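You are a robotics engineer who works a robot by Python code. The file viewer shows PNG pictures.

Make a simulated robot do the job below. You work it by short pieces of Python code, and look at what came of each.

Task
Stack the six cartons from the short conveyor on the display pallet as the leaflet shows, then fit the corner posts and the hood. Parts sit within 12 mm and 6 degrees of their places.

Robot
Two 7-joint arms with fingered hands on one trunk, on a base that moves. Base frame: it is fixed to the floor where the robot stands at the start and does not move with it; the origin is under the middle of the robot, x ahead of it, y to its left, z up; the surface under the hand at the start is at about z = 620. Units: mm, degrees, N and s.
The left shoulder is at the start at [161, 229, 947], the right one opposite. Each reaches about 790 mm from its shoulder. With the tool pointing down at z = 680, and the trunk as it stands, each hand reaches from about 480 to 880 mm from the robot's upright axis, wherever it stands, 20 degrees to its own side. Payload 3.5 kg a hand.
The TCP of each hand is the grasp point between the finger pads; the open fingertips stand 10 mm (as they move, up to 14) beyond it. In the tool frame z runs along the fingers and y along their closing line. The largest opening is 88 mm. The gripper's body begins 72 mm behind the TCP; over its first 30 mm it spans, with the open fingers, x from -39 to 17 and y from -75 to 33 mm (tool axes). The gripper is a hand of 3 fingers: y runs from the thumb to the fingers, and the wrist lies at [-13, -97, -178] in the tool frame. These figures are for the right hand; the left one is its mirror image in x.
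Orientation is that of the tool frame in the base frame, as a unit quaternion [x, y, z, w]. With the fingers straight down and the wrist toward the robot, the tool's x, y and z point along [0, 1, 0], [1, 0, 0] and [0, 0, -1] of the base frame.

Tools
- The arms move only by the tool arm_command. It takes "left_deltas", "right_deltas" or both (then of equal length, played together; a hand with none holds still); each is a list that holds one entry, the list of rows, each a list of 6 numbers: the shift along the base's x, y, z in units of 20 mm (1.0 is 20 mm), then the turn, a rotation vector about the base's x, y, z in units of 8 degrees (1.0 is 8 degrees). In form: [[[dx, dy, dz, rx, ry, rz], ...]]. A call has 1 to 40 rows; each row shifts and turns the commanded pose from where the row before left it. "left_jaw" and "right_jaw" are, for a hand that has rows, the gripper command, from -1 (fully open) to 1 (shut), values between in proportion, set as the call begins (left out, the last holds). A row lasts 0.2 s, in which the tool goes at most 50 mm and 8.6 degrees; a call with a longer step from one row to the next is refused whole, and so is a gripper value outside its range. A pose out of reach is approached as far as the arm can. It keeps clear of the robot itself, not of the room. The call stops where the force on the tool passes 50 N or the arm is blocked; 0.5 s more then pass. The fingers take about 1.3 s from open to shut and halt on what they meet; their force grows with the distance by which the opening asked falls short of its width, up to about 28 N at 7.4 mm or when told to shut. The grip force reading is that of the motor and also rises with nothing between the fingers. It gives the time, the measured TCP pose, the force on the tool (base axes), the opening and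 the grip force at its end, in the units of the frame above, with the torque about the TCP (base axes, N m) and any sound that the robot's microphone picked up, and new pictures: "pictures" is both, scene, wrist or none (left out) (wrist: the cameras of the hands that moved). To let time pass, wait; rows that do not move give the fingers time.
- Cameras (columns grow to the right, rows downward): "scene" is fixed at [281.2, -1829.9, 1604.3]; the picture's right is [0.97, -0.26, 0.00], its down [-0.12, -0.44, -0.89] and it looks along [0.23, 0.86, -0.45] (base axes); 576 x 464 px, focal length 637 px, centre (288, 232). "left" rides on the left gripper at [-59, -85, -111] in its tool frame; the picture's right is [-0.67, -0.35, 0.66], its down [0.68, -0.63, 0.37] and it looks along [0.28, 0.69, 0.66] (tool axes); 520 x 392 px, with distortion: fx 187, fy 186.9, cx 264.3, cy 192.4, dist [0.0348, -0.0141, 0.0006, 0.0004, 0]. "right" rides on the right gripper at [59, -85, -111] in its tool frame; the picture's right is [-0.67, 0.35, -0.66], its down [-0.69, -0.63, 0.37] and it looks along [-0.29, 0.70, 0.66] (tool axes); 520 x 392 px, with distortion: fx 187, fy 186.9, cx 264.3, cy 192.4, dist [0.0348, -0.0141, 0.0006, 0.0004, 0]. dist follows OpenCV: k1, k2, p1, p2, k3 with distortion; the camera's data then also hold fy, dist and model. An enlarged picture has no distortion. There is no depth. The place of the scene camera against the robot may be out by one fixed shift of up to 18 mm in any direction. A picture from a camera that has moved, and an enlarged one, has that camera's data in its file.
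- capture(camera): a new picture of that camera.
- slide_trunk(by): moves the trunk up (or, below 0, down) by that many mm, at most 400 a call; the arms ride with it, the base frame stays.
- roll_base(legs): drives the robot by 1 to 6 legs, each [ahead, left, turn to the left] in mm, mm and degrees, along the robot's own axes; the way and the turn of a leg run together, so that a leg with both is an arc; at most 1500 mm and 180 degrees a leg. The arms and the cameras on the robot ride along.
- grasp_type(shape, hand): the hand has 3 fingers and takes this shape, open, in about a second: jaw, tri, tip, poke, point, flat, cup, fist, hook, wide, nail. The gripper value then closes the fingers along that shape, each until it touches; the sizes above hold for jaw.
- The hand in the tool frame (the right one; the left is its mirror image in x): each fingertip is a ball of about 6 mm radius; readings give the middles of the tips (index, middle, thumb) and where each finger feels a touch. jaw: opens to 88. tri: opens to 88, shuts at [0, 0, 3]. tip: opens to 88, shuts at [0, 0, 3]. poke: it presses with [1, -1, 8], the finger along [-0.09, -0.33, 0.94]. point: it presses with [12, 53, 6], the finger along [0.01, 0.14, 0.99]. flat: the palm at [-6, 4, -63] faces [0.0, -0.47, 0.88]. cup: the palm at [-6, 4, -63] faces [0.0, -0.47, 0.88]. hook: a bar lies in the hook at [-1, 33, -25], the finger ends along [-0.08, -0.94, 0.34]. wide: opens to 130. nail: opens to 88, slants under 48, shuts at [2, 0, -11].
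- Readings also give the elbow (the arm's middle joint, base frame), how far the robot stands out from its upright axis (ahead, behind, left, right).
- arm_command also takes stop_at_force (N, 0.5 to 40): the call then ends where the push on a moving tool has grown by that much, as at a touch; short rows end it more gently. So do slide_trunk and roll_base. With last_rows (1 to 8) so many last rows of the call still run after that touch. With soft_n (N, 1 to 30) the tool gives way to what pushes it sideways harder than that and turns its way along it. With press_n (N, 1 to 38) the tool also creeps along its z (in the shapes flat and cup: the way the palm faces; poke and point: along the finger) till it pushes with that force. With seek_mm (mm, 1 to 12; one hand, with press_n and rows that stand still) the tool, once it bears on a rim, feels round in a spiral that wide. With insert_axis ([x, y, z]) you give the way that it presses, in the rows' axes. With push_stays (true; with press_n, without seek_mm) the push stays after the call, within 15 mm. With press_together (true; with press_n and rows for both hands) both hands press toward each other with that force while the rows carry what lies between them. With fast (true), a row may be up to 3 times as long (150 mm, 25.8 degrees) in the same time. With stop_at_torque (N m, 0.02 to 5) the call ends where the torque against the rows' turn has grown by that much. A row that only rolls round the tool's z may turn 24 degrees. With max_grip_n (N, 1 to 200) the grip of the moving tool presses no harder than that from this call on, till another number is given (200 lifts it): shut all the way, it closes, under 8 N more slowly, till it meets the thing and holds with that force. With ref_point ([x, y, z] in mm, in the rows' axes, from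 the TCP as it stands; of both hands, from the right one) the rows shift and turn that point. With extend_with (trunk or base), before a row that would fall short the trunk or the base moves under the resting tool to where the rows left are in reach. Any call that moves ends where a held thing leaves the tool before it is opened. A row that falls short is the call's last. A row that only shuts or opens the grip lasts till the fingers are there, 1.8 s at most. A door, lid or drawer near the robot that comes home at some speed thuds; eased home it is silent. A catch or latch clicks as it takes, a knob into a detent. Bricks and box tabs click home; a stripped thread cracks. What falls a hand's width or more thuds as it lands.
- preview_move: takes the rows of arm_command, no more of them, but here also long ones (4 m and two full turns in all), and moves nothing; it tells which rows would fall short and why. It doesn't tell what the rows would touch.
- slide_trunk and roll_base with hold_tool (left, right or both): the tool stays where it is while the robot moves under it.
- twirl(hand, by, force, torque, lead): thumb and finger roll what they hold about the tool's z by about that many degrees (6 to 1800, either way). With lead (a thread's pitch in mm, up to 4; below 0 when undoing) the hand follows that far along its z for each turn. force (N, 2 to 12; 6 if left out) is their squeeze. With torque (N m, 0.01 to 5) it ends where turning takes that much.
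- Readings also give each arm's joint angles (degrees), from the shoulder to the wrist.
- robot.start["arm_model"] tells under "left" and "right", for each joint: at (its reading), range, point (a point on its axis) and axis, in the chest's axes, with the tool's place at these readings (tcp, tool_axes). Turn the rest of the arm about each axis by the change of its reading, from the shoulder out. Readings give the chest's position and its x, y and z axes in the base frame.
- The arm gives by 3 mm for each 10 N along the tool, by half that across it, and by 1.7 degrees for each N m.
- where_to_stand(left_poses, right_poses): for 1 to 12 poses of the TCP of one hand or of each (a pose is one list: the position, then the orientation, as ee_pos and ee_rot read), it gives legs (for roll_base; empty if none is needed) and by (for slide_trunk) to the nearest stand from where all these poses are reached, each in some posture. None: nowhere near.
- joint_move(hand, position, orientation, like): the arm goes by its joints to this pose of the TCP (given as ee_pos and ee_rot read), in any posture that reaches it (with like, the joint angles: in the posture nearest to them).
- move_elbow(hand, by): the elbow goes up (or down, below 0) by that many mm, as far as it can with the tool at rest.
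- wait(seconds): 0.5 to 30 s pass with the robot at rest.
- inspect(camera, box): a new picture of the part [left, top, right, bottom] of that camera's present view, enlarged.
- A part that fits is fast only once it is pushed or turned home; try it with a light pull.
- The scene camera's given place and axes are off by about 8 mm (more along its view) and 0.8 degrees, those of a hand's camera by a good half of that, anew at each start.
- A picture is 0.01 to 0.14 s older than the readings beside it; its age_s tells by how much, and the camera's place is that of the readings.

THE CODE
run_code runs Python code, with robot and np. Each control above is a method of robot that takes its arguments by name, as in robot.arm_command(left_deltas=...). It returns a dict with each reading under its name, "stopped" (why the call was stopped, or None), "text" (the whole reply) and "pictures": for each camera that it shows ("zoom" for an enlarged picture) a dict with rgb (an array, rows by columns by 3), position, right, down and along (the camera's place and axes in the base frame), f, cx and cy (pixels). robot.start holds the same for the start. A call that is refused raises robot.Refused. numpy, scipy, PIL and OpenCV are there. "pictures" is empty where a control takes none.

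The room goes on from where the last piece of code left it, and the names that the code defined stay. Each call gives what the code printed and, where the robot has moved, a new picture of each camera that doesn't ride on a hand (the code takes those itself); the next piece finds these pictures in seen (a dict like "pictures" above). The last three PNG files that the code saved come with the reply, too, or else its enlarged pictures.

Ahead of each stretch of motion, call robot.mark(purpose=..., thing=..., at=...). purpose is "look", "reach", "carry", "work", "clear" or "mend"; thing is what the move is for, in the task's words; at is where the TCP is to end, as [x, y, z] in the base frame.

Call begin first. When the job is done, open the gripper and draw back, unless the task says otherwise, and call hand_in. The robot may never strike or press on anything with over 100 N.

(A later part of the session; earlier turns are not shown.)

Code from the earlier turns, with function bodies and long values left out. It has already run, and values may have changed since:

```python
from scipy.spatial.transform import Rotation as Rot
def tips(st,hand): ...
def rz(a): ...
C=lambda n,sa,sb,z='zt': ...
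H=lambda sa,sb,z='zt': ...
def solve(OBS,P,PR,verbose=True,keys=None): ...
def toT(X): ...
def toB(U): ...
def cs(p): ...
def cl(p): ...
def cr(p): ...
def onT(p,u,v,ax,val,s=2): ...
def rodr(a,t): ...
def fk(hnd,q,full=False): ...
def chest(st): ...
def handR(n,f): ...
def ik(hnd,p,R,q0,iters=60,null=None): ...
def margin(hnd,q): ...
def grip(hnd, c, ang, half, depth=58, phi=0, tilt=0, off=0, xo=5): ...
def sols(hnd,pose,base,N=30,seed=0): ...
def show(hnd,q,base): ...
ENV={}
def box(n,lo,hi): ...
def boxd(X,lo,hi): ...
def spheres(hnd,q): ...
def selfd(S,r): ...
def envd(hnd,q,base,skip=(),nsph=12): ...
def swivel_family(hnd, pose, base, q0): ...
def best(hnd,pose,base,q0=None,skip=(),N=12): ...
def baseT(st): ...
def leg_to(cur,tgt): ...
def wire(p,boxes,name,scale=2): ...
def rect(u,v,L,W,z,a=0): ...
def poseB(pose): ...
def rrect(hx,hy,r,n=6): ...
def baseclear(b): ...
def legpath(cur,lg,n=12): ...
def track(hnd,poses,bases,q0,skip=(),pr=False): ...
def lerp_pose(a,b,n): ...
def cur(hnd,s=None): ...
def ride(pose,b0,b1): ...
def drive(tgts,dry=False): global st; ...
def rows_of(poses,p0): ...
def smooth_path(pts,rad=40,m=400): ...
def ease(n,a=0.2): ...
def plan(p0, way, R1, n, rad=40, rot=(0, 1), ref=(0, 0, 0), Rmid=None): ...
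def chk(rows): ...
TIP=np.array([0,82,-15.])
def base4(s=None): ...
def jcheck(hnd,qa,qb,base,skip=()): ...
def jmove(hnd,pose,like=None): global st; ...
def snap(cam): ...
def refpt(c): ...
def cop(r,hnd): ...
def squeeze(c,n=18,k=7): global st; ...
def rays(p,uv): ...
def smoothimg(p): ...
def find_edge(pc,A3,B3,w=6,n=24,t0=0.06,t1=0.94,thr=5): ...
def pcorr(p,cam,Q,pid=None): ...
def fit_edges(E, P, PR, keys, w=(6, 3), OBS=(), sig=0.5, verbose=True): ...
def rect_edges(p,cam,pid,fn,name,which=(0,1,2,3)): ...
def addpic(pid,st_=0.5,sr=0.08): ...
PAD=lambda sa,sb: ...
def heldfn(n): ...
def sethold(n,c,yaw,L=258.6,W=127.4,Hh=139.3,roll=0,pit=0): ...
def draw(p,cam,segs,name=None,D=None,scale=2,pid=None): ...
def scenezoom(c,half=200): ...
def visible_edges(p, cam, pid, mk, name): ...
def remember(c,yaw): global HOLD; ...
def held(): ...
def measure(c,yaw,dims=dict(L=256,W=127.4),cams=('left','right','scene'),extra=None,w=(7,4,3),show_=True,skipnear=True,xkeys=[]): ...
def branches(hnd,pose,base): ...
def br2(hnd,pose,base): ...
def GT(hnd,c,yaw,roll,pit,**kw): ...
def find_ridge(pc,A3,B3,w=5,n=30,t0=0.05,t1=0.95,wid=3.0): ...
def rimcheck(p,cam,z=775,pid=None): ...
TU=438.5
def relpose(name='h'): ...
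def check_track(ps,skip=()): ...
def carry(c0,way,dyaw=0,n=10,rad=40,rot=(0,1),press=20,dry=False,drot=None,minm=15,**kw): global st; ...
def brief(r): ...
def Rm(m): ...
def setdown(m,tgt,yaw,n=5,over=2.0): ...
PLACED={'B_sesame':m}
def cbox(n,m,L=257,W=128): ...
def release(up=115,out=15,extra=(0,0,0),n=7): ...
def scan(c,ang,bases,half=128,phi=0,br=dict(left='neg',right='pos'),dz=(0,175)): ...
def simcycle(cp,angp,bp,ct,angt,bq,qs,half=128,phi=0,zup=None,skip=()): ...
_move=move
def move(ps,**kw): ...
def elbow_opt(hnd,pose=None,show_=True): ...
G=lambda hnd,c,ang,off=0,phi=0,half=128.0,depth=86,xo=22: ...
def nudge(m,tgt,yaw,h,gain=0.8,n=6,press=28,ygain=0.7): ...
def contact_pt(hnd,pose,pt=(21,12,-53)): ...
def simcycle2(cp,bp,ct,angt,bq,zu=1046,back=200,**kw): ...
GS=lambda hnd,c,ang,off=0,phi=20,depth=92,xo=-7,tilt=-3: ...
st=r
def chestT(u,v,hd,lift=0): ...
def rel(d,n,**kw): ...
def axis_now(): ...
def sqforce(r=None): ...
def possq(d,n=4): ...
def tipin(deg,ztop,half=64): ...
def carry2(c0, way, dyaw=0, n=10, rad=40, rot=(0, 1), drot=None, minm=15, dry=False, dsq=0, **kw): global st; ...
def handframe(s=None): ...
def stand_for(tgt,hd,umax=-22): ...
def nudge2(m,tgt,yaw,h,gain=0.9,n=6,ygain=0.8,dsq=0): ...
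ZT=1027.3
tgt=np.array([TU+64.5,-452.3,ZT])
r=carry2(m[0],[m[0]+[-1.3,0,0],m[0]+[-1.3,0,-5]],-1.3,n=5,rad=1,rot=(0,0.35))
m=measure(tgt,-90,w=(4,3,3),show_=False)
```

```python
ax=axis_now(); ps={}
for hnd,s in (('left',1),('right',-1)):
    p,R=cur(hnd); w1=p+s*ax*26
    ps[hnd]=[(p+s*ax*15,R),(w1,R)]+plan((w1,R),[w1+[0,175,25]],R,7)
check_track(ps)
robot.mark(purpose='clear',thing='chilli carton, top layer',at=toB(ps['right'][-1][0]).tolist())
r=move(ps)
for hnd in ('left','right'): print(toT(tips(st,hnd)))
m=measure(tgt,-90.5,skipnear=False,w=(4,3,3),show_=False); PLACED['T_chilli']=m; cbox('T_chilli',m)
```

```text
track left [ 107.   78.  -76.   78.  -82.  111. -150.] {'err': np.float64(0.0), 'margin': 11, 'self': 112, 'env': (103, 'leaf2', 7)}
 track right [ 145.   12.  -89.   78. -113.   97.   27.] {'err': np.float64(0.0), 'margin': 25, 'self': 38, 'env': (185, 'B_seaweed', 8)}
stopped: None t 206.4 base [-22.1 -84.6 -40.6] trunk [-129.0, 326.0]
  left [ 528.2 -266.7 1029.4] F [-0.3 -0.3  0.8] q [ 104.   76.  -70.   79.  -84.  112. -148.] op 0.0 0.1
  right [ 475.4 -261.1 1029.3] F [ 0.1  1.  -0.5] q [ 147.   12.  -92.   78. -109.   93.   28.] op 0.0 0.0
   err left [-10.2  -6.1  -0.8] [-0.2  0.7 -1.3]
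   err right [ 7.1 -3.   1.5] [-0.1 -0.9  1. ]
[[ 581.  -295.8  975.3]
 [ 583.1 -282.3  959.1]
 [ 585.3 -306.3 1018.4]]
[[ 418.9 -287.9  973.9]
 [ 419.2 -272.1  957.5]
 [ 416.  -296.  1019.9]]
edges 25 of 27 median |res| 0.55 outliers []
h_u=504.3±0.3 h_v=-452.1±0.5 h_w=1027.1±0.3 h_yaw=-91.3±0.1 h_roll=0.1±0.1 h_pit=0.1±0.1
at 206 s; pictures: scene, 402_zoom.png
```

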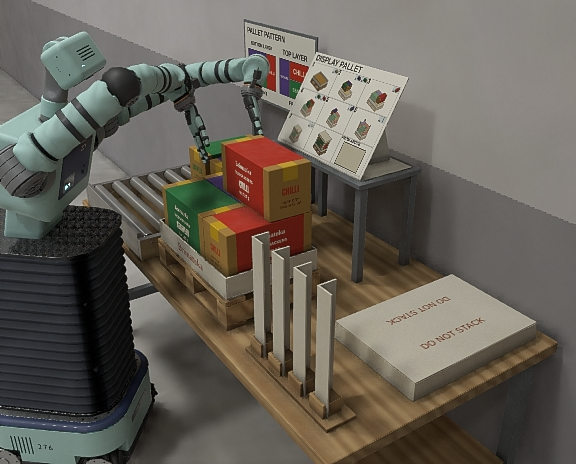

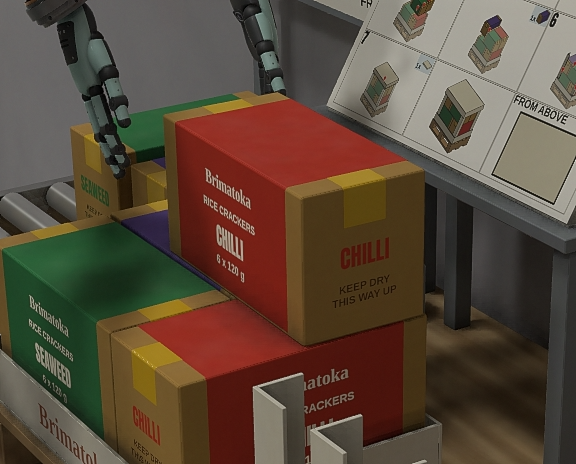

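```python
GS=lambda hnd,c,ang,off=0,phi=20,depth=94,xo=-6,tilt=1: grip(hnd,c,ang,63.9,tilt=tilt,off=off,phi=phi,xo=xo,depth=depth)
cF1=np.array([715.0,142.7,836.5])
robot.mark(purpose='reach',thing='seaweed carton, far row',at=toB(cF1+[-15,-12,-25]).tolist())
drive([(-45,25,-20),(-24,143,0)])
ps={}
for hnd in ('left','right'):
    g=GS(hnd,cF1+[0,0,120],90,0.5 if hnd=='right' else 3); tp=g[0]+g[1]@TIP
    ps[hnd]=plan(cur(hnd),[tp+[-25,0,45],tp],g[1],14,ref=TIP,rad=30,rot=(0,0.85))
check_track(ps)
r=move(ps)
for hnd in ('left','right'): print(toT(tips(st,hnd)), contact_pt(hnd,cur(hnd)))
m=measure(cF1,0,dims=dict(L=257,W=127.4),skipnear=False,w=(4,3),show_=False)
```

```text
legs [[-75.54278072770711, 83.51939810680886, 20.65], [0.19144834423998813, 120.46458929096063, 20.0]] clear [101.  65.]
stopped: None t 209.6 base [-24.2 148.9   0.5] trunk [-130.0, 324.0]
  left [ 514.3  372.3 1028.5] F [0.3 0.1 0.1] q [ 104.   76.  -70.   79.  -84.  112. -148.] op 0.0 0.0
  right [ 471.6  343.3 1028.2] F [-0.2 -0.6  0. ] q [ 147.   12.  -92.   78. -109.   93.   28.] op 0.0 0.1
 track left [106.  37. -78.  54. -93.  69. -78.] {'err': np.float64(0.0), 'margin': 26, 'self': 122, 'env': (160, 'F1', 8)}
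 track right [107.  41. -82.  57. -88.  67. -78.] {'err': np.float64(0.0), 'margin': 25, 'self': 41, 'env': (132, 'T_chilli', 3)}
stopped: None t 213.6 base [-24.1 148.8   0.5] trunk [-130.0, 324.0]
  left [699.8 165.7 925.6] F [ 0.6 -0.1 -0.4] q [ 103.   38.  -71.   56. -101.   73.  -77.] op 0.0 0.0
  right [699.4 121.7 925. ] F [0.2 0.6 0.1] q [109.  43. -86.  59. -85.  65. -76.] op 0.0 0.0
   err left [1.4 0.8 0.9] [ 0.1 -0.2 -0. ]
   err right [ 1.1 -1.3  0.3] [-0.2  0.1  0. ]
[[729.6 217.9 871.4]
 [716.2 220.2 855.2]
 [740.3 222.1 914.4]] [714.9 218.3 945.6]
[[730.1  67.7 869.2]
 [714.1  66.8 852.9]
 [739.8  65.4 913.9]] [714.6  69.1 945. ]
edges 13 of 17 median |res| 0.85 outliers []
h_u=714.0±0.5 h_v=142.1±0.7 h_w=836.5±0.4 h_yaw=-0.2±0.2 h_roll=0.0±0.3 h_pit=-0.3±0.2
at 214 s; pictures: scene, 409_zoom.png
```

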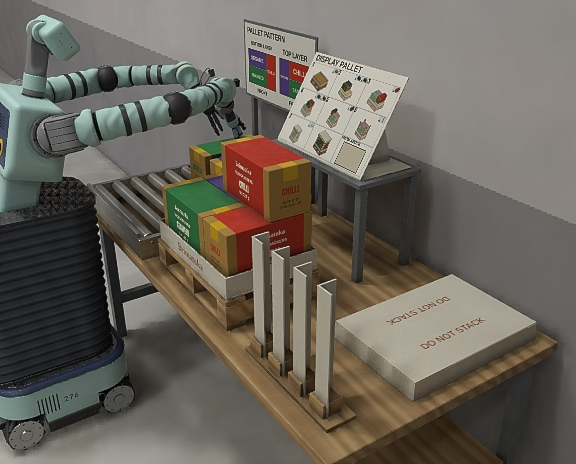

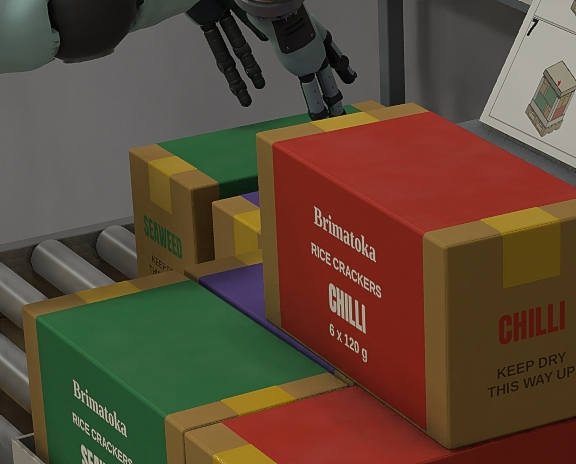

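```python
c=np.array([714.6,142.5,836.5])
ps={}
for hnd,dv in (('left',-4),('right',4.2)):
    p,R=cur(hnd); ps[hnd]=plan((p,R),[p+[-0.5,dv*0.3,-35],p+[-0.5,dv,-65],p+[-0.5,dv,-120]],R,8,rad=8)
r=_move(ps)
for hnd in ('left','right'): print(toT(tips(st,hnd)))
assert max(np.linalg.norm(r[h_+'_ft_force']) for h_ in ('left','right'))<7
robot.mark(purpose='work',thing='squeeze the far seaweed carton between both hands',at=st['right_ee_pos'])
r=possq(15,5); f=sqforce()
if f<26: r=possq(min(6,(30-f)/2.4),2)
brief(r)
for hnd in ('left','right'): print(hnd,cop(r,hnd))
```

```text
stopped: None t 215.6 base [-24.1 148.8   0.5] trunk [-130.0, 324.0]
  left [699.  161.  806.9] F [ 0.1 -0.9 -0.3] q [  92.   32.  -72.   53. -102.   61.  -77.] op 0.0 0.1
  right [699.7 127.2 806. ] F [ 0.7 -0.2  0.2] q [ 97.  37. -86.  55. -87.  53. -76.] op 0.0 0.0
[[728.9 213.2 752.7]
 [715.5 215.4 736.5]
 [739.5 217.4 795.7]]
[[730.5  73.1 750.2]
 [714.5  72.3 734. ]
 [740.1  70.9 795. ]]
squeeze 18.3 stopped None
squeeze 27.2 stopped None
stopped: None t 218.0 base [-24.1 148.8   0.5] trunk [-130.0, 324.0]
  left [700.1 153.8 807. ] F [-3.2 27.3  0. ] q [  93.   31.  -72.   52. -103.   61.  -75.] op 80.4 0.0
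  right [703.  132.1 806.7] F [  3.5 -27.1   3.3] q [ 98.  35. -86.  54. -87.  54. -74.] op 0.0 0.0
  * left_touch [[-10.0, 79.2, -18.2], [8.8, 88.4, -14.3], [-18.9, 2.9, -57.7]]
  * right_touch [[9.3, 79.8, -16.7], [-10.3, 88.7, -12.6], [16.8, 4.6, -56.6]]
left (array([720., 156., 816.]), array([-3.2, 27.3,  0. ]))
right (array([710., 133., 810.]), array([  3.5, -27.1,   3.3]))
at 218 s; pictures: scene
```

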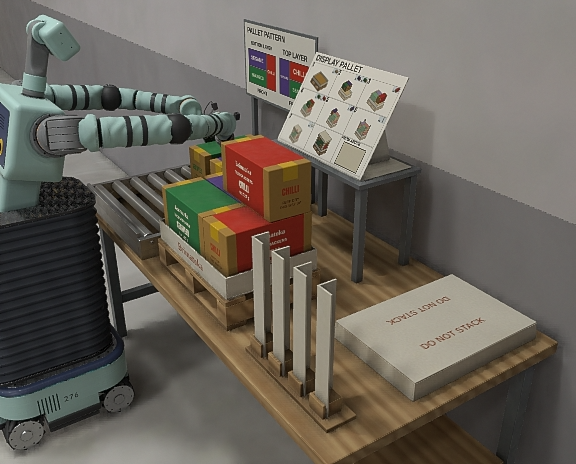

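```python
ENV.pop('F1')
robot.mark(purpose='carry',thing='seaweed carton, top layer',at=toB([540,200,1020]).tolist())
r=carry2(c,[c+[-2,5,30],[690,155,950],[610,175,1015]],n=17,rad=30,dsq=0.5)
m=measure(np.array([610,175,1012]),0,show_=False); remember(m[0],m[1]); c,yaw=held(); assert sqforce()>22
r=carry2(c,[[540,200,1050]],-45-yaw,n=26,dsq=-0.5)
c,yaw=held(); print(c,yaw)
m=measure(c,yaw,show_=False); remember(m[0],m[1])
def sweep(tgts,obst=('T_chilli',),half=(128.5,64),hand=(45,100)):
    b_=baseT(st); c,yaw=held(); pts=np.vstack([rrect(*half,2),rrect(*hand,5)])@rz(yaw).T+[c[0],c[1],0]; loc=(pts-[b_[0],b_[1],0])@rz(b_[2]); cu=b_; out=[]
    for t_ in tgts:
        for b in legpath(cu,leg_to(cu,t_),8):
            W=loc@rz(b[2]).T+[b[0],b[1],0]; W[:,2]=935
            out.append(int(min(boxd(W,*ENV[n]).min() for n in (*obst,'shelf'))))
        cu=t_
    print('sweep',out)
tgt=np.array([336,-452.3,ZT])
bt=stand_for([308,-452.3,0],baseT(st)[2]-90-m[1]); b_=baseT(st)
via=(-125,(b_[1]+bt[1])/2+20,(b_[2]+bt[2])/2)
sweep([bt]); sweep([via,bt]); drive([via,bt],dry=True)
```

```text
track left [111.  58. -79.  92. -97.  68. -54.] {'err': np.float64(0.0), 'margin': 47, 'self': 126, 'env': (178, 'conv', 8)} (np.float64(15.1), np.float64(0.0))
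 track right [115.  51. -82.  88. -97.  67. -50.] {'err': np.float64(0.0), 'margin': 49, 'self': 125, 'env': (40, 'F0', 8)} (np.float64(15.1), np.float64(0.0))
stopped: None t 222.0 base [-24.1 148.8   0.5] trunk [-130.0, 324.0]
  left [595.3 187.2 983.6] F [-0.7 31.9 -4. ] q [ 105.   57.  -70.   93. -105.   75.  -54.] op 0.1 0.0
  right [595.8 164.5 983.2] F [  0.5 -34.   -3.5] q [118.  52. -88.  90. -94.  63. -46.] op 0.0 0.0
  * left_touch [[-8.8, 79.4, -18.3], [9.1, 88.7, -14.2], [-18.7, 2.7, -56.7]]
  * right_touch [[9.7, 78.7, -17.6], [-7.5, 88.2, -12.9], [19.8, 3.2, -57.9]]
  squeeze 33.0
edges 12 of 15 median |res| 0.44 outliers []
h_u=609.2±0.6 h_v=175.6±1.1 h_w=1012.8±0.4 h_yaw=-1.2±0.2 h_roll=-0.1±0.2 h_pit=0.1±0.1
hold (array([-0.3,  0.3,  9.5]), np.float64(-91.40432155198475))
 track left [ 110.   58.  -73.   78.  -81.   95. -121.] {'err': np.float64(0.0), 'margin': 51, 'self': 144, 'env': (302, 'board', 9)} (np.float64(3.9), np.float64(2.0))
 track right [ 134.   41.  -90.  104. -117.   87.   20.] {'err': np.float64(0.0), 'margin': 36, 'self': 93, 'env': (142, 'T_chilli', 3)} (np.float64(3.8), np.float64(2.0))
stopped: None t 227.8 base [-24.1 148.8   0.5] trunk [-130.0, 324.0]
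  left [ 537.7  220.5 1022.3] F [23.5 25.1 -5.5] q [ 108.   59.  -68.   81.  -85.   97. -119.] op 0.1 0.1
  right [ 523.3  204.3 1020.6] F [-23.6 -26.2  -3. ] q [ 139.   41.  -94.  104. -112.   83.   21.] op 0.0 0.1
  * left_touch [[-10.3, 80.6, -17.2], [8.8, 88.3, -13.2], [-20.4, 4.4, -57.5]]
  * right_touch [[9.4, 77.7, -17.1], [-9.7, 86.9, -12.1], [19.6, 4.1, -56.9]]
  squeeze 34.8
[ 540.3  202.8 1051.3] -44.69178873988523
edges 12 of 15 median |res| 0.29 outliers []
h_u=540.8±0.4 h_v=200.4±0.7 h_w=1051.1±0.3 h_yaw=-44.9±0.2 h_roll=0.5±0.2 h_pit=0.3±0.1
hold (array([-1.6, -1.7,  9.4]), np.float64(-91.62438636509114))
stand [-127.4  -88.7] yaw then -90.00000000000001
sweep [177, 110, 76, 30, -36, -47, -30, 29]
sweep [215, 193, 168, 141, 127, 133, 97, 67, 31, -2, -35, -28, -31, -13, 6, 29]
legs [[-81.05615727610838, -116.63638129552658, -22.544073223504192], [74.72853469274627, -117.94255215475643, -22.544073223504192]] clear [109.  99.]
at 228 s; pictures: scene, 422_zoom.png, 427_zoom.png
```

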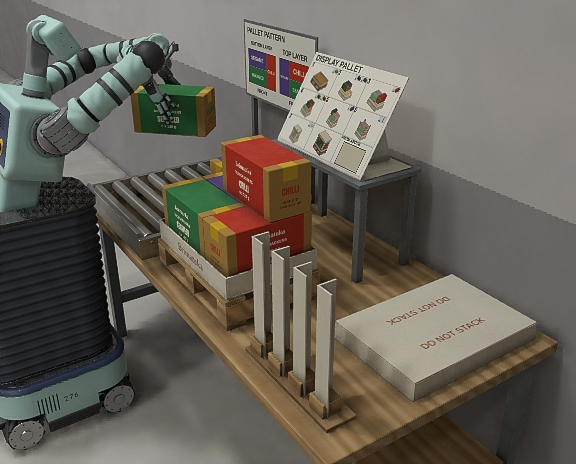

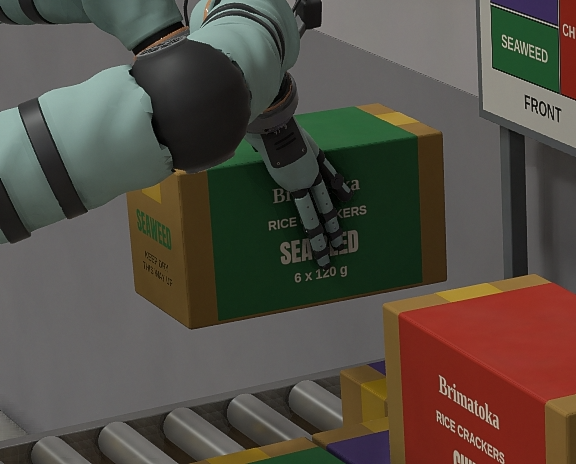

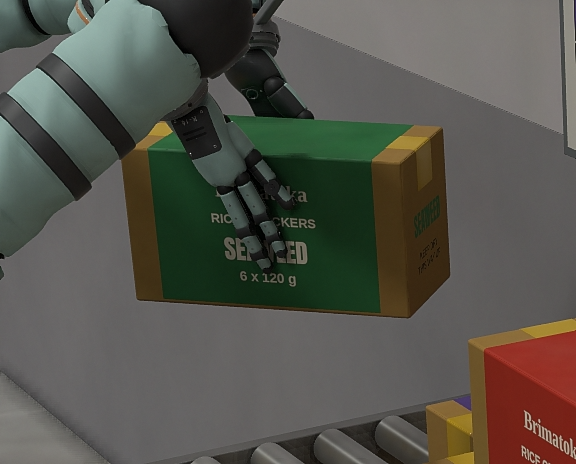

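```python
bt=(bt[0]-4,bt[1],bt[2]); via=(-150,130,bt[2])
sweep([via,bt])
robot.mark(purpose='carry',thing='seaweed carton, top layer',at=toB(tgt+[-10,15,-28]).tolist())
r=drive([via,bt]); print(sqforce())
c,yaw=held(); print(c,yaw)
m=measure(c,yaw,show_=True); remember(m[0],m[1]); print(tgt)
```

```text
sweep [204, 165, 131, 137, 92, 55, 28, 69, 53, 47, 45, 42, 40, 38, 35, 33]
legs [[-112.44486251403963, -66.41345241801386, -45.088146447008384], [166.84073435231716, -142.54604089781958, 0.0]] clear [109.  99.]
stopped: None t 232.2 base [-135.2  -81.7  -45.8] trunk [-130.0, 325.0]
  left [ 304.4 -440.  1022. ] F [34.   0.1 -7.3] q [ 107.   59.  -68.   81.  -85.   97. -119.] op 0.1 0.0
  right [ 284.9 -441.3 1021.9] F [-34.6  -0.4  -0.2] q [ 139.   41.  -94.  104. -112.   83.   21.] op 0.0 0.0
  * left_touch [[-10.8, 78.7, -16.8], [8.3, 87.2, -13.7], [-20.3, 4.0, -58.6]]
  * right_touch [[9.2, 78.6, -17.2], [-11.4, 87.2, -13.0], [17.7, 4.8, -56.7]]
34.331722786652705
[ 293.1 -456.5 1051.4] -91.12730885821044
edges 13 of 15 median |res| 0.68 outliers []
h_u=296.1±0.5 h_v=-456.9±0.6 h_w=1050.1±0.3 h_yaw=-91.9±0.2 h_roll=-0.3±0.2 h_pit=0.4±0.1
hold (array([ 1.3, -2.1,  8.1]), np.float64(-92.3935864681062))
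[ 336.  -452.3 1027.3]
at 232 s; pictures: scene, a.png, b.png, c.png
```

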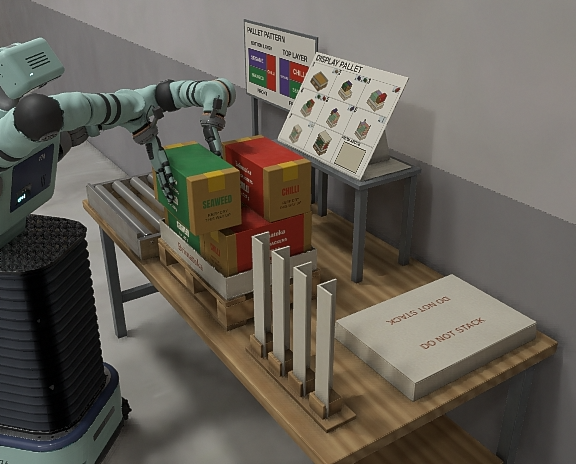

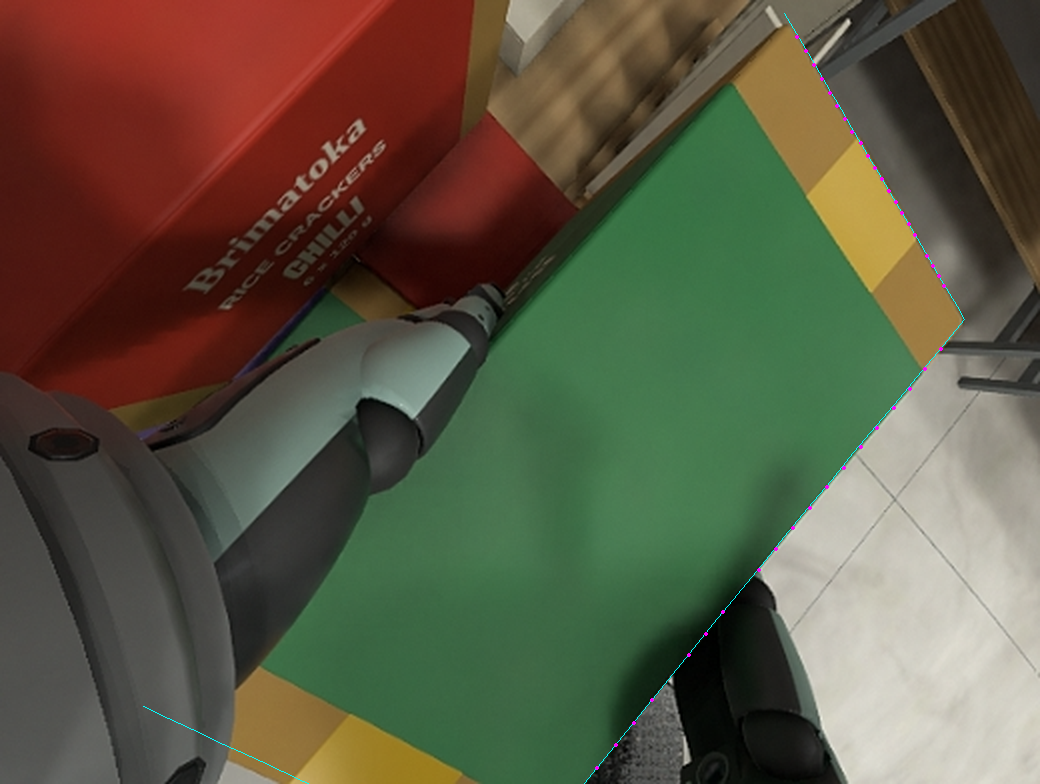

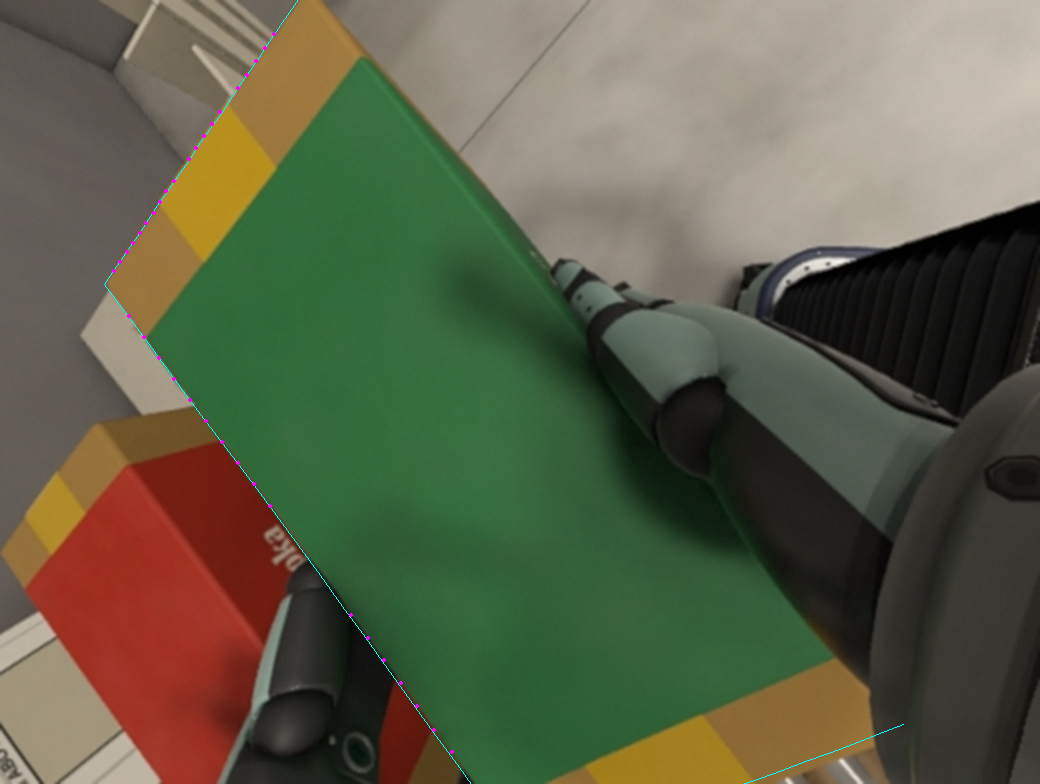

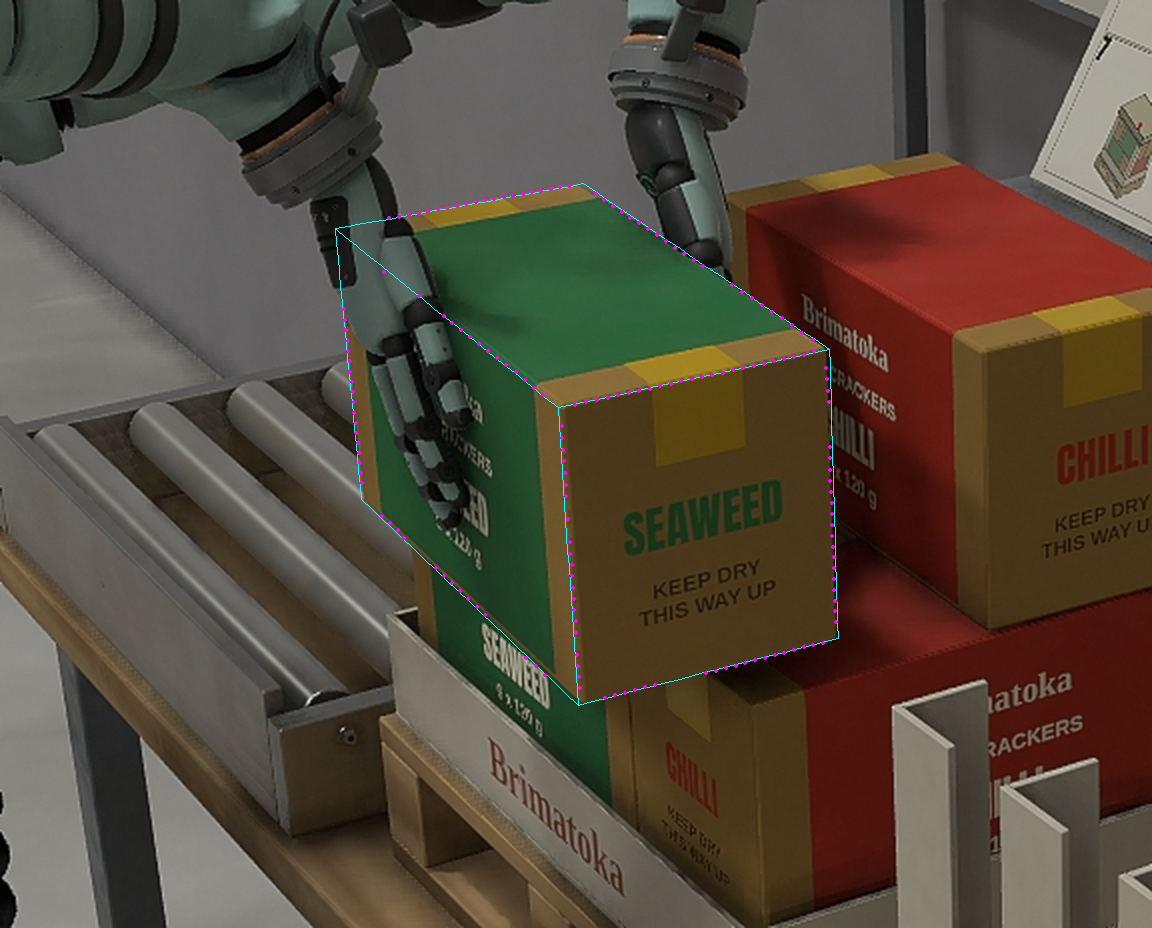

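```python
def cmd_offset():
    z=[[[0]*6]]; pr=robot.preview_move(left_deltas=z,right_deltas=z); out={}
    for hnd in ('left','right'):
        k=[k for k in pr if k.startswith(hnd+' fingertips')][0]; out[hnd]=toT((np.array(pr[k])-tips(st,hnd)).mean(0))
    return out
print(cmd_offset())
```

```text
{'left': array([-0.3, -1.4, -0.9]), 'right': array([-1.3, -0.1,  0.5])}
at 232 s; pictures: scene
```

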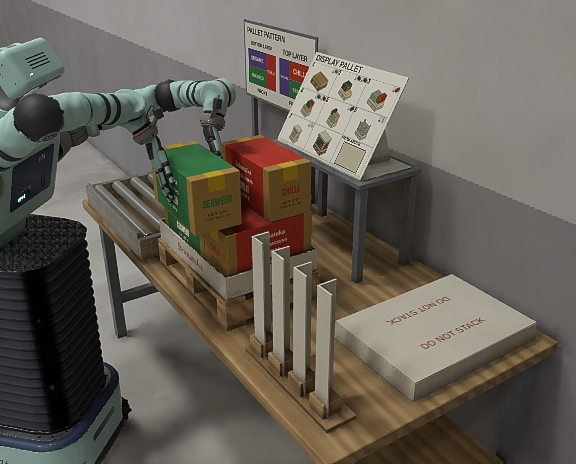

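```python
def carry2(c0,way,dyaw=0,n=10,rad=40,rot=(0,1),drot=None,minm=15,dry=False,dsq=0,restore=0,**kw):
    global st
    c0=np.array(c0,float); R1=rz(dyaw) if drot is None else drot; ax=axis_now(); f=max(sqforce(),0)
    path=plan((c0,np.eye(3)),way,R1,n,rad=rad,rot=rot); args={}; ok=True
    if restore: path=[(c0,np.eye(3))]+path
    for hnd,s in (('left',1),('right',-1)):
        p,R=cur(hnd); pc_=p-s*ax*(restore if restore else 0.40*f)+([0,0,1.5] if restore else 0)
        poses=[(c+Q@(pc_-s*ax*dsq*min(1,(i+1)/3)-c0),Q@R) for i,(c,Q) in enumerate(path)]; rr=rows_of(poses,(p if restore else pc_,R)); args[hnd+'_deltas']=[rr]
        cc=chk(rr); assert cc[0]<50 and cc[1]<8.6,cc
        q,info=track(hnd,[(c+Q@(p-c0),Q@R) for c,Q in path],[base4()]*len(path),st[hnd+'_joint angles']); print(' track',hnd,q.round(0),info,cc)
        ok&=info['err']<1 and info['margin']>=minm and info['self']>25 and info['env'][0]>10
    tx=robot.preview_move(**args)['text']
    if 'short' in tx or dry: print(tx)
    if dry: return
    assert ok and 'short' not in tx
    r=robot.arm_command(**args,**kw); st=r; brief(r); print('  squeeze',round(sqforce(),1))
    assert r['stopped'] is None
    return r
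rv=Rot.from_matrix(rz(-90.3)@Rm(m).T).as_rotvec()
r=carry2(m[0],[tgt+[-4,0,18],tgt+[-1,0,6]],drot=Rot.from_rotvec(rv).as_matrix(),n=8,rad=10,rot=(0,0.7),restore=12.5)
print(cmd_offset())
m=measure(tgt+[-1,0,6],-90.3,show_=False); print(tgt)
```

```text
track left [ 107.   59.  -73.   73.  -83.   96. -127.] {'err': np.float64(0.0), 'margin': 45, 'self': 145, 'env': (45, 'T_chilli', 8)} (np.float64(12.6), np.float64(0.3))
 track right [ 133.   34.  -92.   94. -116.   83.   16.] {'err': np.float64(0.0), 'margin': 33, 'self': 82, 'env': (180, 'T_chilli', 8)} (np.float64(12.6), np.float64(0.3))
stopped: None t 234.5 base [-135.3  -81.4  -45.8] trunk [-130.0, 325.0]
  left [ 338.6 -433.7 1012.1] F [25.9  1.3 11.7] q [ 106.   61.  -69.   78.  -87.   95. -122.] op 80.9 0.0
  right [ 321.6 -436.1 1010.8] F [-32.3   0.4   8.6] q [ 137.   33.  -95.   92. -112.   82.   17.] op 80.9 0.0
  * left_touch [[-8.5, 77.9, -15.7], [8.3, 86.5, -12.2], [-27.2, 23.9, -47.0]]
  * right_touch [[9.5, 78.3, -17.4], [-7.9, 86.7, -12.9], [29.0, 23.0, -48.0]]
  squeeze 29.1
{'left': array([-10.7,  -4.5,  -8.6]), 'right': array([15.3, -2.4, -5.4])}
edges 11 of 15 median |res| 0.61 outliers []
h_u=334.9±0.6 h_v=-455.9±0.8 h_w=1029.2±0.4 h_yaw=-91.1±0.1 h_roll=0.4±0.3 h_pit=0.3±0.2
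[ 336.  -452.3 1027.3]
at 234 s; pictures: scene, 441_zoom.png
```

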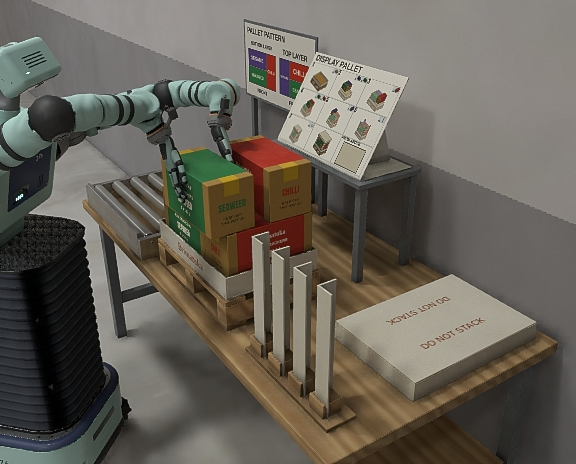

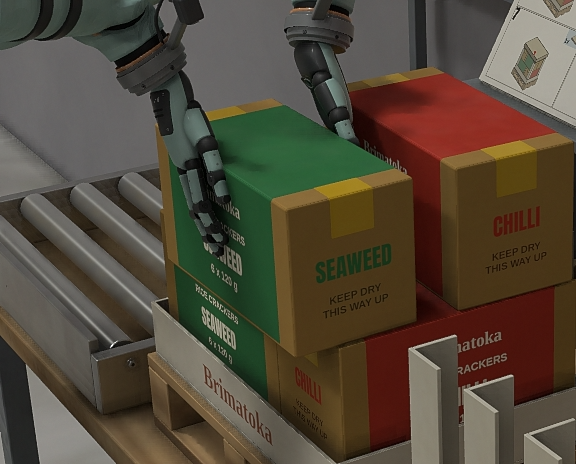

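```python
r=carry2(m[0],[m[0]+[0,0,11],m[0]+[0,4,11]],0.4,n=6,rad=2,rot=(0.5,1))
print(cmd_offset())
m=measure(tgt+[-1,0,3],-90.7,show_=False); print(tgt)
```

```text
track left [ 109.   62.  -72.   78.  -84.   95. -122.] {'err': np.float64(0.0), 'margin': 50, 'self': 148, 'env': (57, 'T_chilli', 8)} (np.float64(2.8), np.float64(0.2))
 track right [ 136.   33.  -92.   91. -114.   86.   14.] {'err': np.float64(0.0), 'margin': 34, 'self': 78, 'env': (182, 'T_chilli', 8)} (np.float64(2.8), np.float64(0.2))
stopped: None t 236.2 base [-135.2  -81.5  -45.8] trunk [-130.0, 325.0]
  left [ 343.9 -430.8 1017.8] F [29.3  0.7 -3.5] q [ 106.   62.  -68.   78.  -86.   97. -122.] op 80.9 0.1
  right [ 326.  -431.8 1019.1] F [-29.6  -1.7  -4.1] q [ 138.   33.  -94.   92. -111.   83.   16.] op 80.9 0.0
  * left_touch [[-8.9, 80.5, -17.9], [9.8, 88.8, -15.4], [-23.7, 24.0, -48.0]]
  * right_touch [[10.6, 79.8, -17.9], [-10.7, 87.3, -13.2], [22.8, 26.1, -47.1]]
  squeeze 29.5
{'left': array([-14.7,  -4. ,  -0.6]), 'right': array([10.1, -4.1, -1.5])}
edges 13 of 15 median |res| 0.69 outliers []
h_u=333.3±0.4 h_v=-451.1±0.7 h_w=1031.6±0.4 h_yaw=-89.6±0.1 h_roll=0.2±0.2 h_pit=-0.3±0.1
[ 336.  -452.3 1027.3]
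at 236 s; pictures: scene, 448_zoom.png
```

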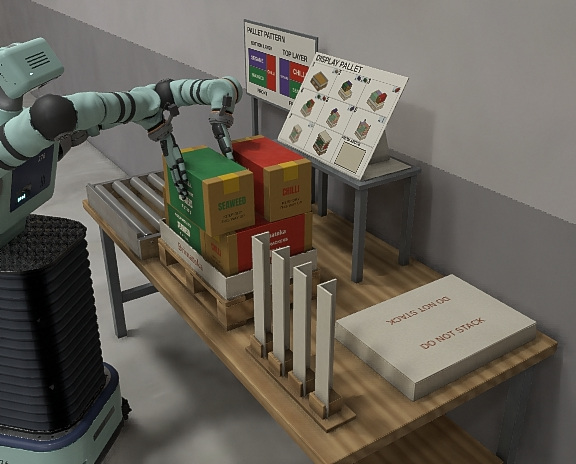

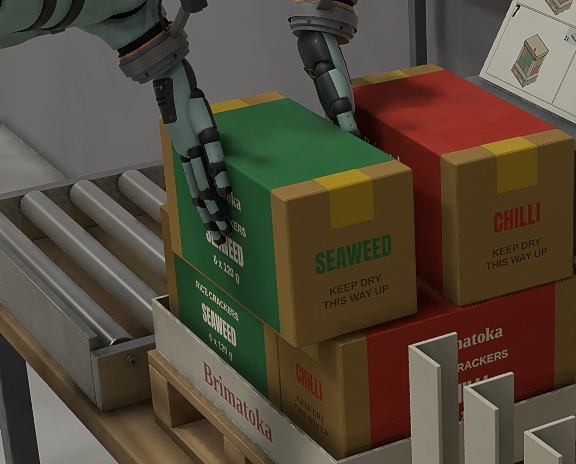

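```python
r=carry2(m[0],[m[0]+[2,-0.5,-5.5]],-0.3,n=3)
ax=axis_now(); print(ax)
robot.mark(purpose='clear',thing='seaweed carton (far hand out of the gap)',at=(np.array(st['left_ee_pos'])+[0,0,130]).tolist())
pl_,Rl=cur('left'); pr_,Rr=cur('right')
wl=pl_+ax*21.5; wr=pr_-ax*15
ps={'left':[(pl_+ax*12,Rl),(wl,Rl),(wl,Rl)]+plan((wl,Rl),[wl+[0,0,125]],Rl,7),
    'right':[(pr_-ax*8,Rr),(wr,Rr),(wr,Rr)]+[(wr,Rr)]*3+plan((wr,Rr),[wr+[-3,0,-8],wr+[-3,0,-38]],Rr,4,rad=3)}
check_track(ps)
r=_move(ps)
for hnd in ('left','right'): print(toT(tips(st,hnd)))
m=measure(tgt,-90,skipnear=False,w=(5,3,3))
```

```text
track left [ 107.   60.  -71.   75.  -85.   97. -125.] {'err': np.float64(0.0), 'margin': 47, 'self': 149, 'env': (53, 'T_chilli', 8)} (np.float64(2.0), np.float64(0.1))
 track right [ 135.   32.  -93.   90. -113.   84.   15.] {'err': np.float64(0.0), 'margin': 34, 'self': 77, 'env': (178, 'T_chilli', 8)} (np.float64(2.0), np.float64(0.1))
stopped: None t 237.4 base [-135.3  -81.5  -45.8] trunk [-130.0, 325.0]
  left [ 344.9 -430.1 1013.4] F [28.5  1.2  4.9] q [ 106.   62.  -69.   78.  -86.   97. -122.] op 0.0 0.0
  right [ 326.6 -431.  1014.4] F [-29.7  -1.7   2.6] q [ 137.   33.  -94.   92. -111.   82.   16.] op 0.0 0.1
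  * left_touch [[-10.3, 79.3, -16.6], [8.8, 87.6, -13.4], [-25.1, 24.0, -48.5]]
  * right_touch [[10.7, 78.6, -17.1], [-7.8, 86.8, -12.9], [25.7, 24.4, -47.3]]
  squeeze 29.1
[1. 0. 0.]
 track left [ 125.   55.  -80.   52.  -86.  118. -141.] {'err': np.float64(0.0), 'margin': 31, 'self': 124, 'env': (55, 'T_chilli', 8)}
 track right [ 132.   34.  -94.   98. -118.   82.   22.] {'err': np.float64(0.0), 'margin': 34, 'self': 79, 'env': (178, 'B_seaweed', 8)}
stopped: None t 240.6 base [-135.2  -81.5  -45.8] trunk [-130.0, 325.0]
  left [ 352.4 -431.1 1135.1] F [-0.3 -0.1  0.4] q [ 122.   56.  -73.   57.  -88.  118. -137.] op 0.0 0.0
  right [ 318.6 -432.8  975.5] F [ 0.1 -0.3  0.5] q [ 134.   34.  -96.   98. -117.   78.   24.] op 0.0 0.0
[[ 410.5 -458.2 1079.9]
 [ 408.8 -444.4 1064.5]
 [ 411.6 -468.5 1124.1]]
[[ 266.8 -462.7  920.5]
 [ 263.7 -448.8  904.6]
 [ 262.8 -473.   964. ]]
edges 18 of 20 median |res| 0.54 outliers []
h_u=337.1±0.3 h_v=-446.2±0.5 h_w=1027.7±0.3 h_yaw=-88.6±0.1 h_roll=0.0±0.2 h_pit=0.2±0.1
at 241 s; pictures: scene, a.png, b.png, c.png
```

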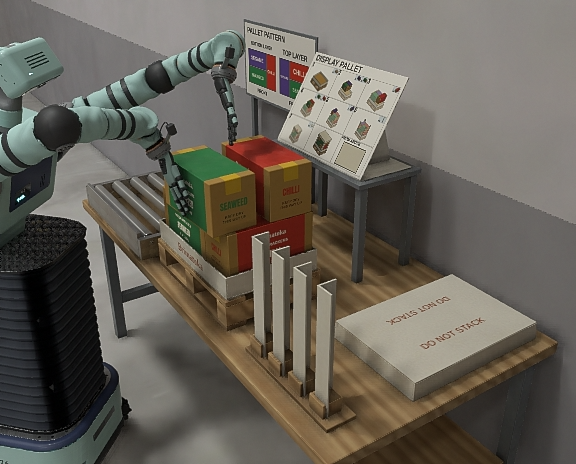

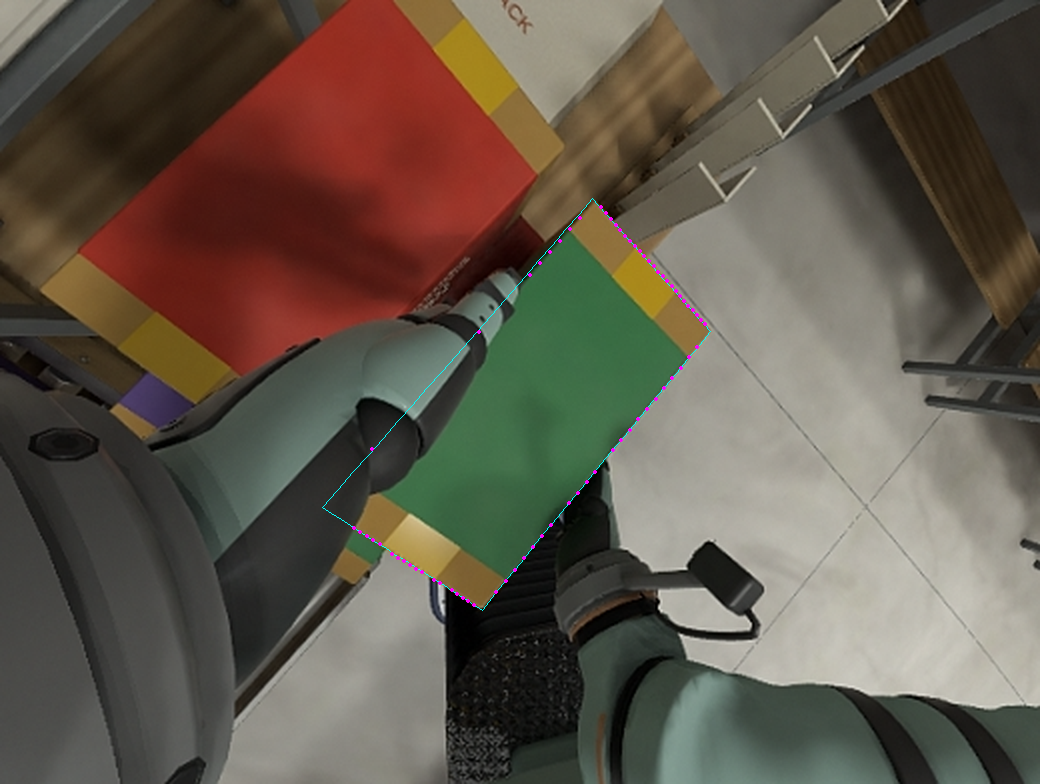

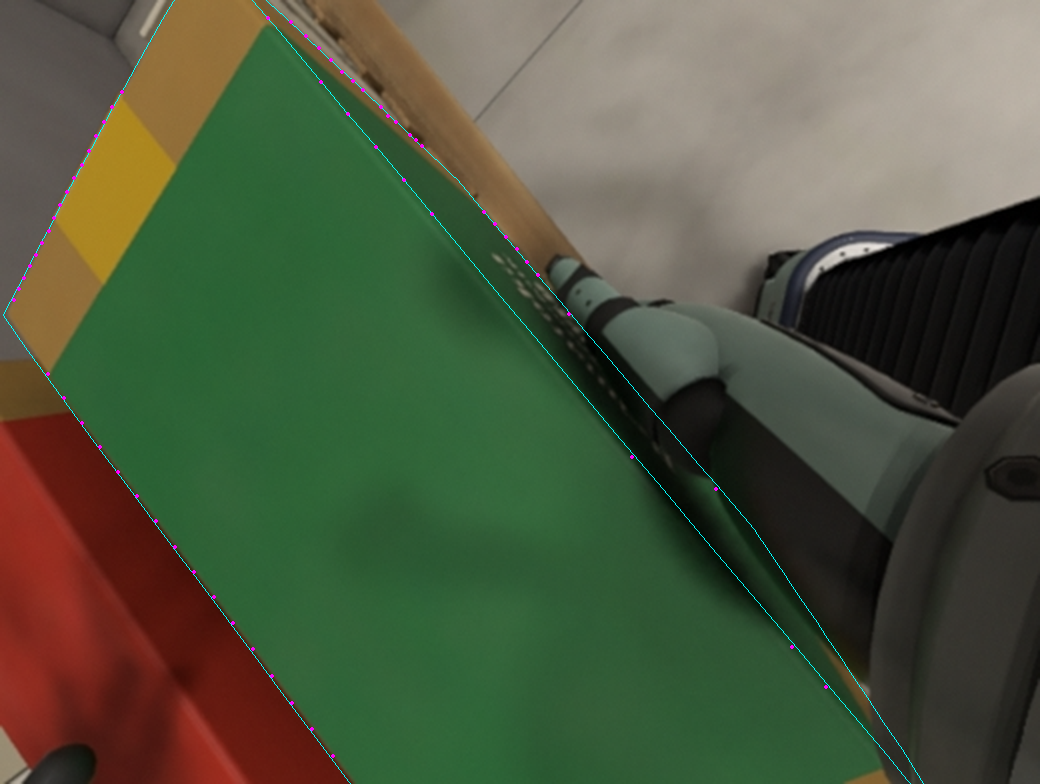

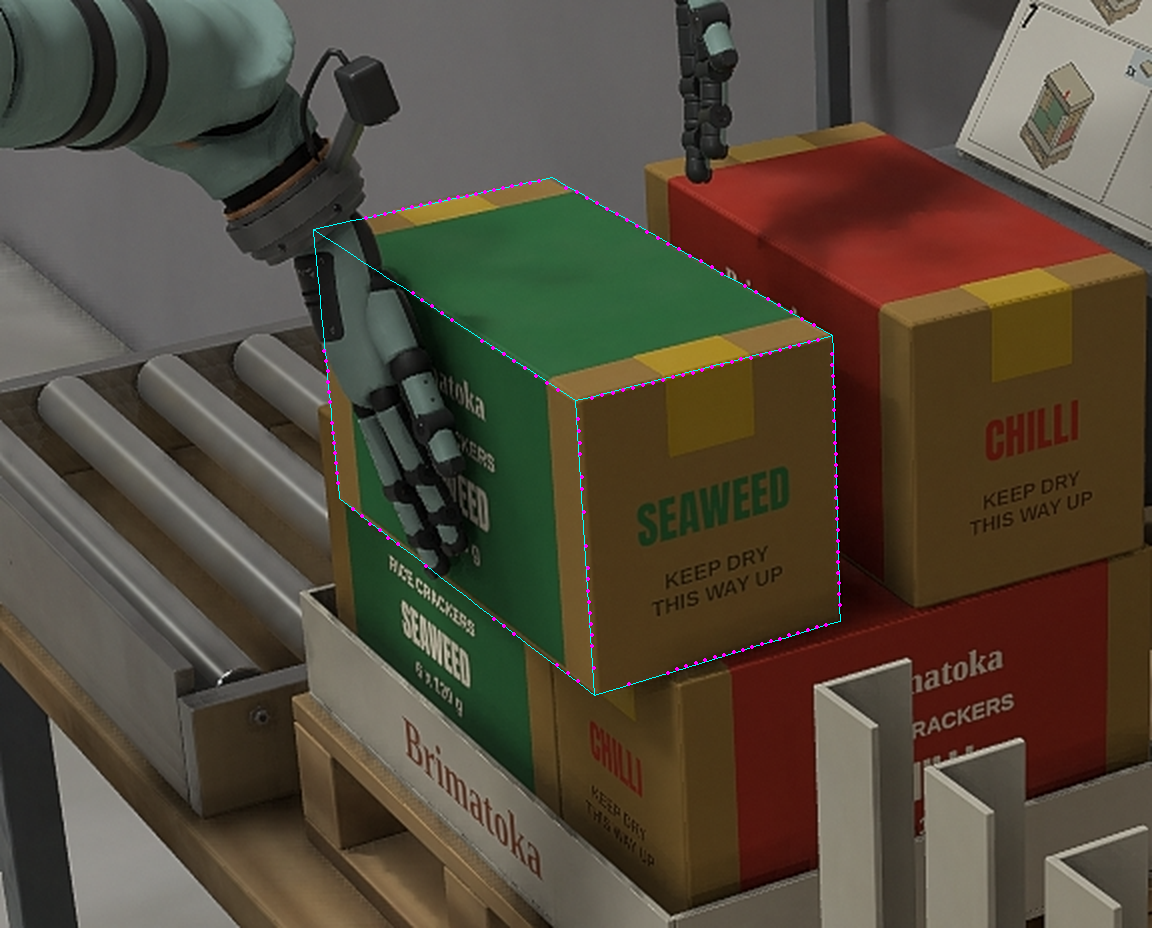

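```python
p,R=cur('right')
ps={'right':plan((p,R),[p+[0,15,0],p+[29,15-4.5,0]],R,10,rad=3)}
robot.mark(purpose='work',thing='push the seaweed carton home',at=toB(p+[42,9,0]).tolist())
r=_move(ps); print(cop(r,'right'),toT(tips(st,'right')))
m=measure(m[0]+[20,-3,0],m[1],skipnear=False,w=(9,5,3),cams=('left','scene'))
```

```text
stopped: None t 243.0 base [-135.2  -81.5  -45.8] trunk [-130.0, 325.0]
  left [ 351.3 -432.6 1134.8] F [ 1.  -0.2 -0.1] q [ 122.   56.  -73.   57.  -88.  118. -138.] op 0.0 0.1
  right [ 346.  -423.8  975.8] F [-3.1  0.5  1.2] q [ 133.   29.  -95.   90. -116.   78.   21.] op 80.8 0.1
  * right_touch [None, [-9.5, 87.0, -12.4], [17.1, 0.4, -58.0]]
(array([ 347., -440.,  984.]), array([-3.1,  0.5,  1.2])) [[ 288.7 -454.4  921.3]
 [ 290.1 -440.   904.8]
 [ 289.  -463.8  964.7]]
edges 13 of 13 median |res| 0.63 outliers []
h_u=360.1±0.4 h_v=-446.8±0.7 h_w=1027.6±0.4 h_yaw=-88.0±0.1 h_roll=0.2±0.2 h_pit=0.2±0.1
at 243 s; pictures: scene, a.png, b.png
```

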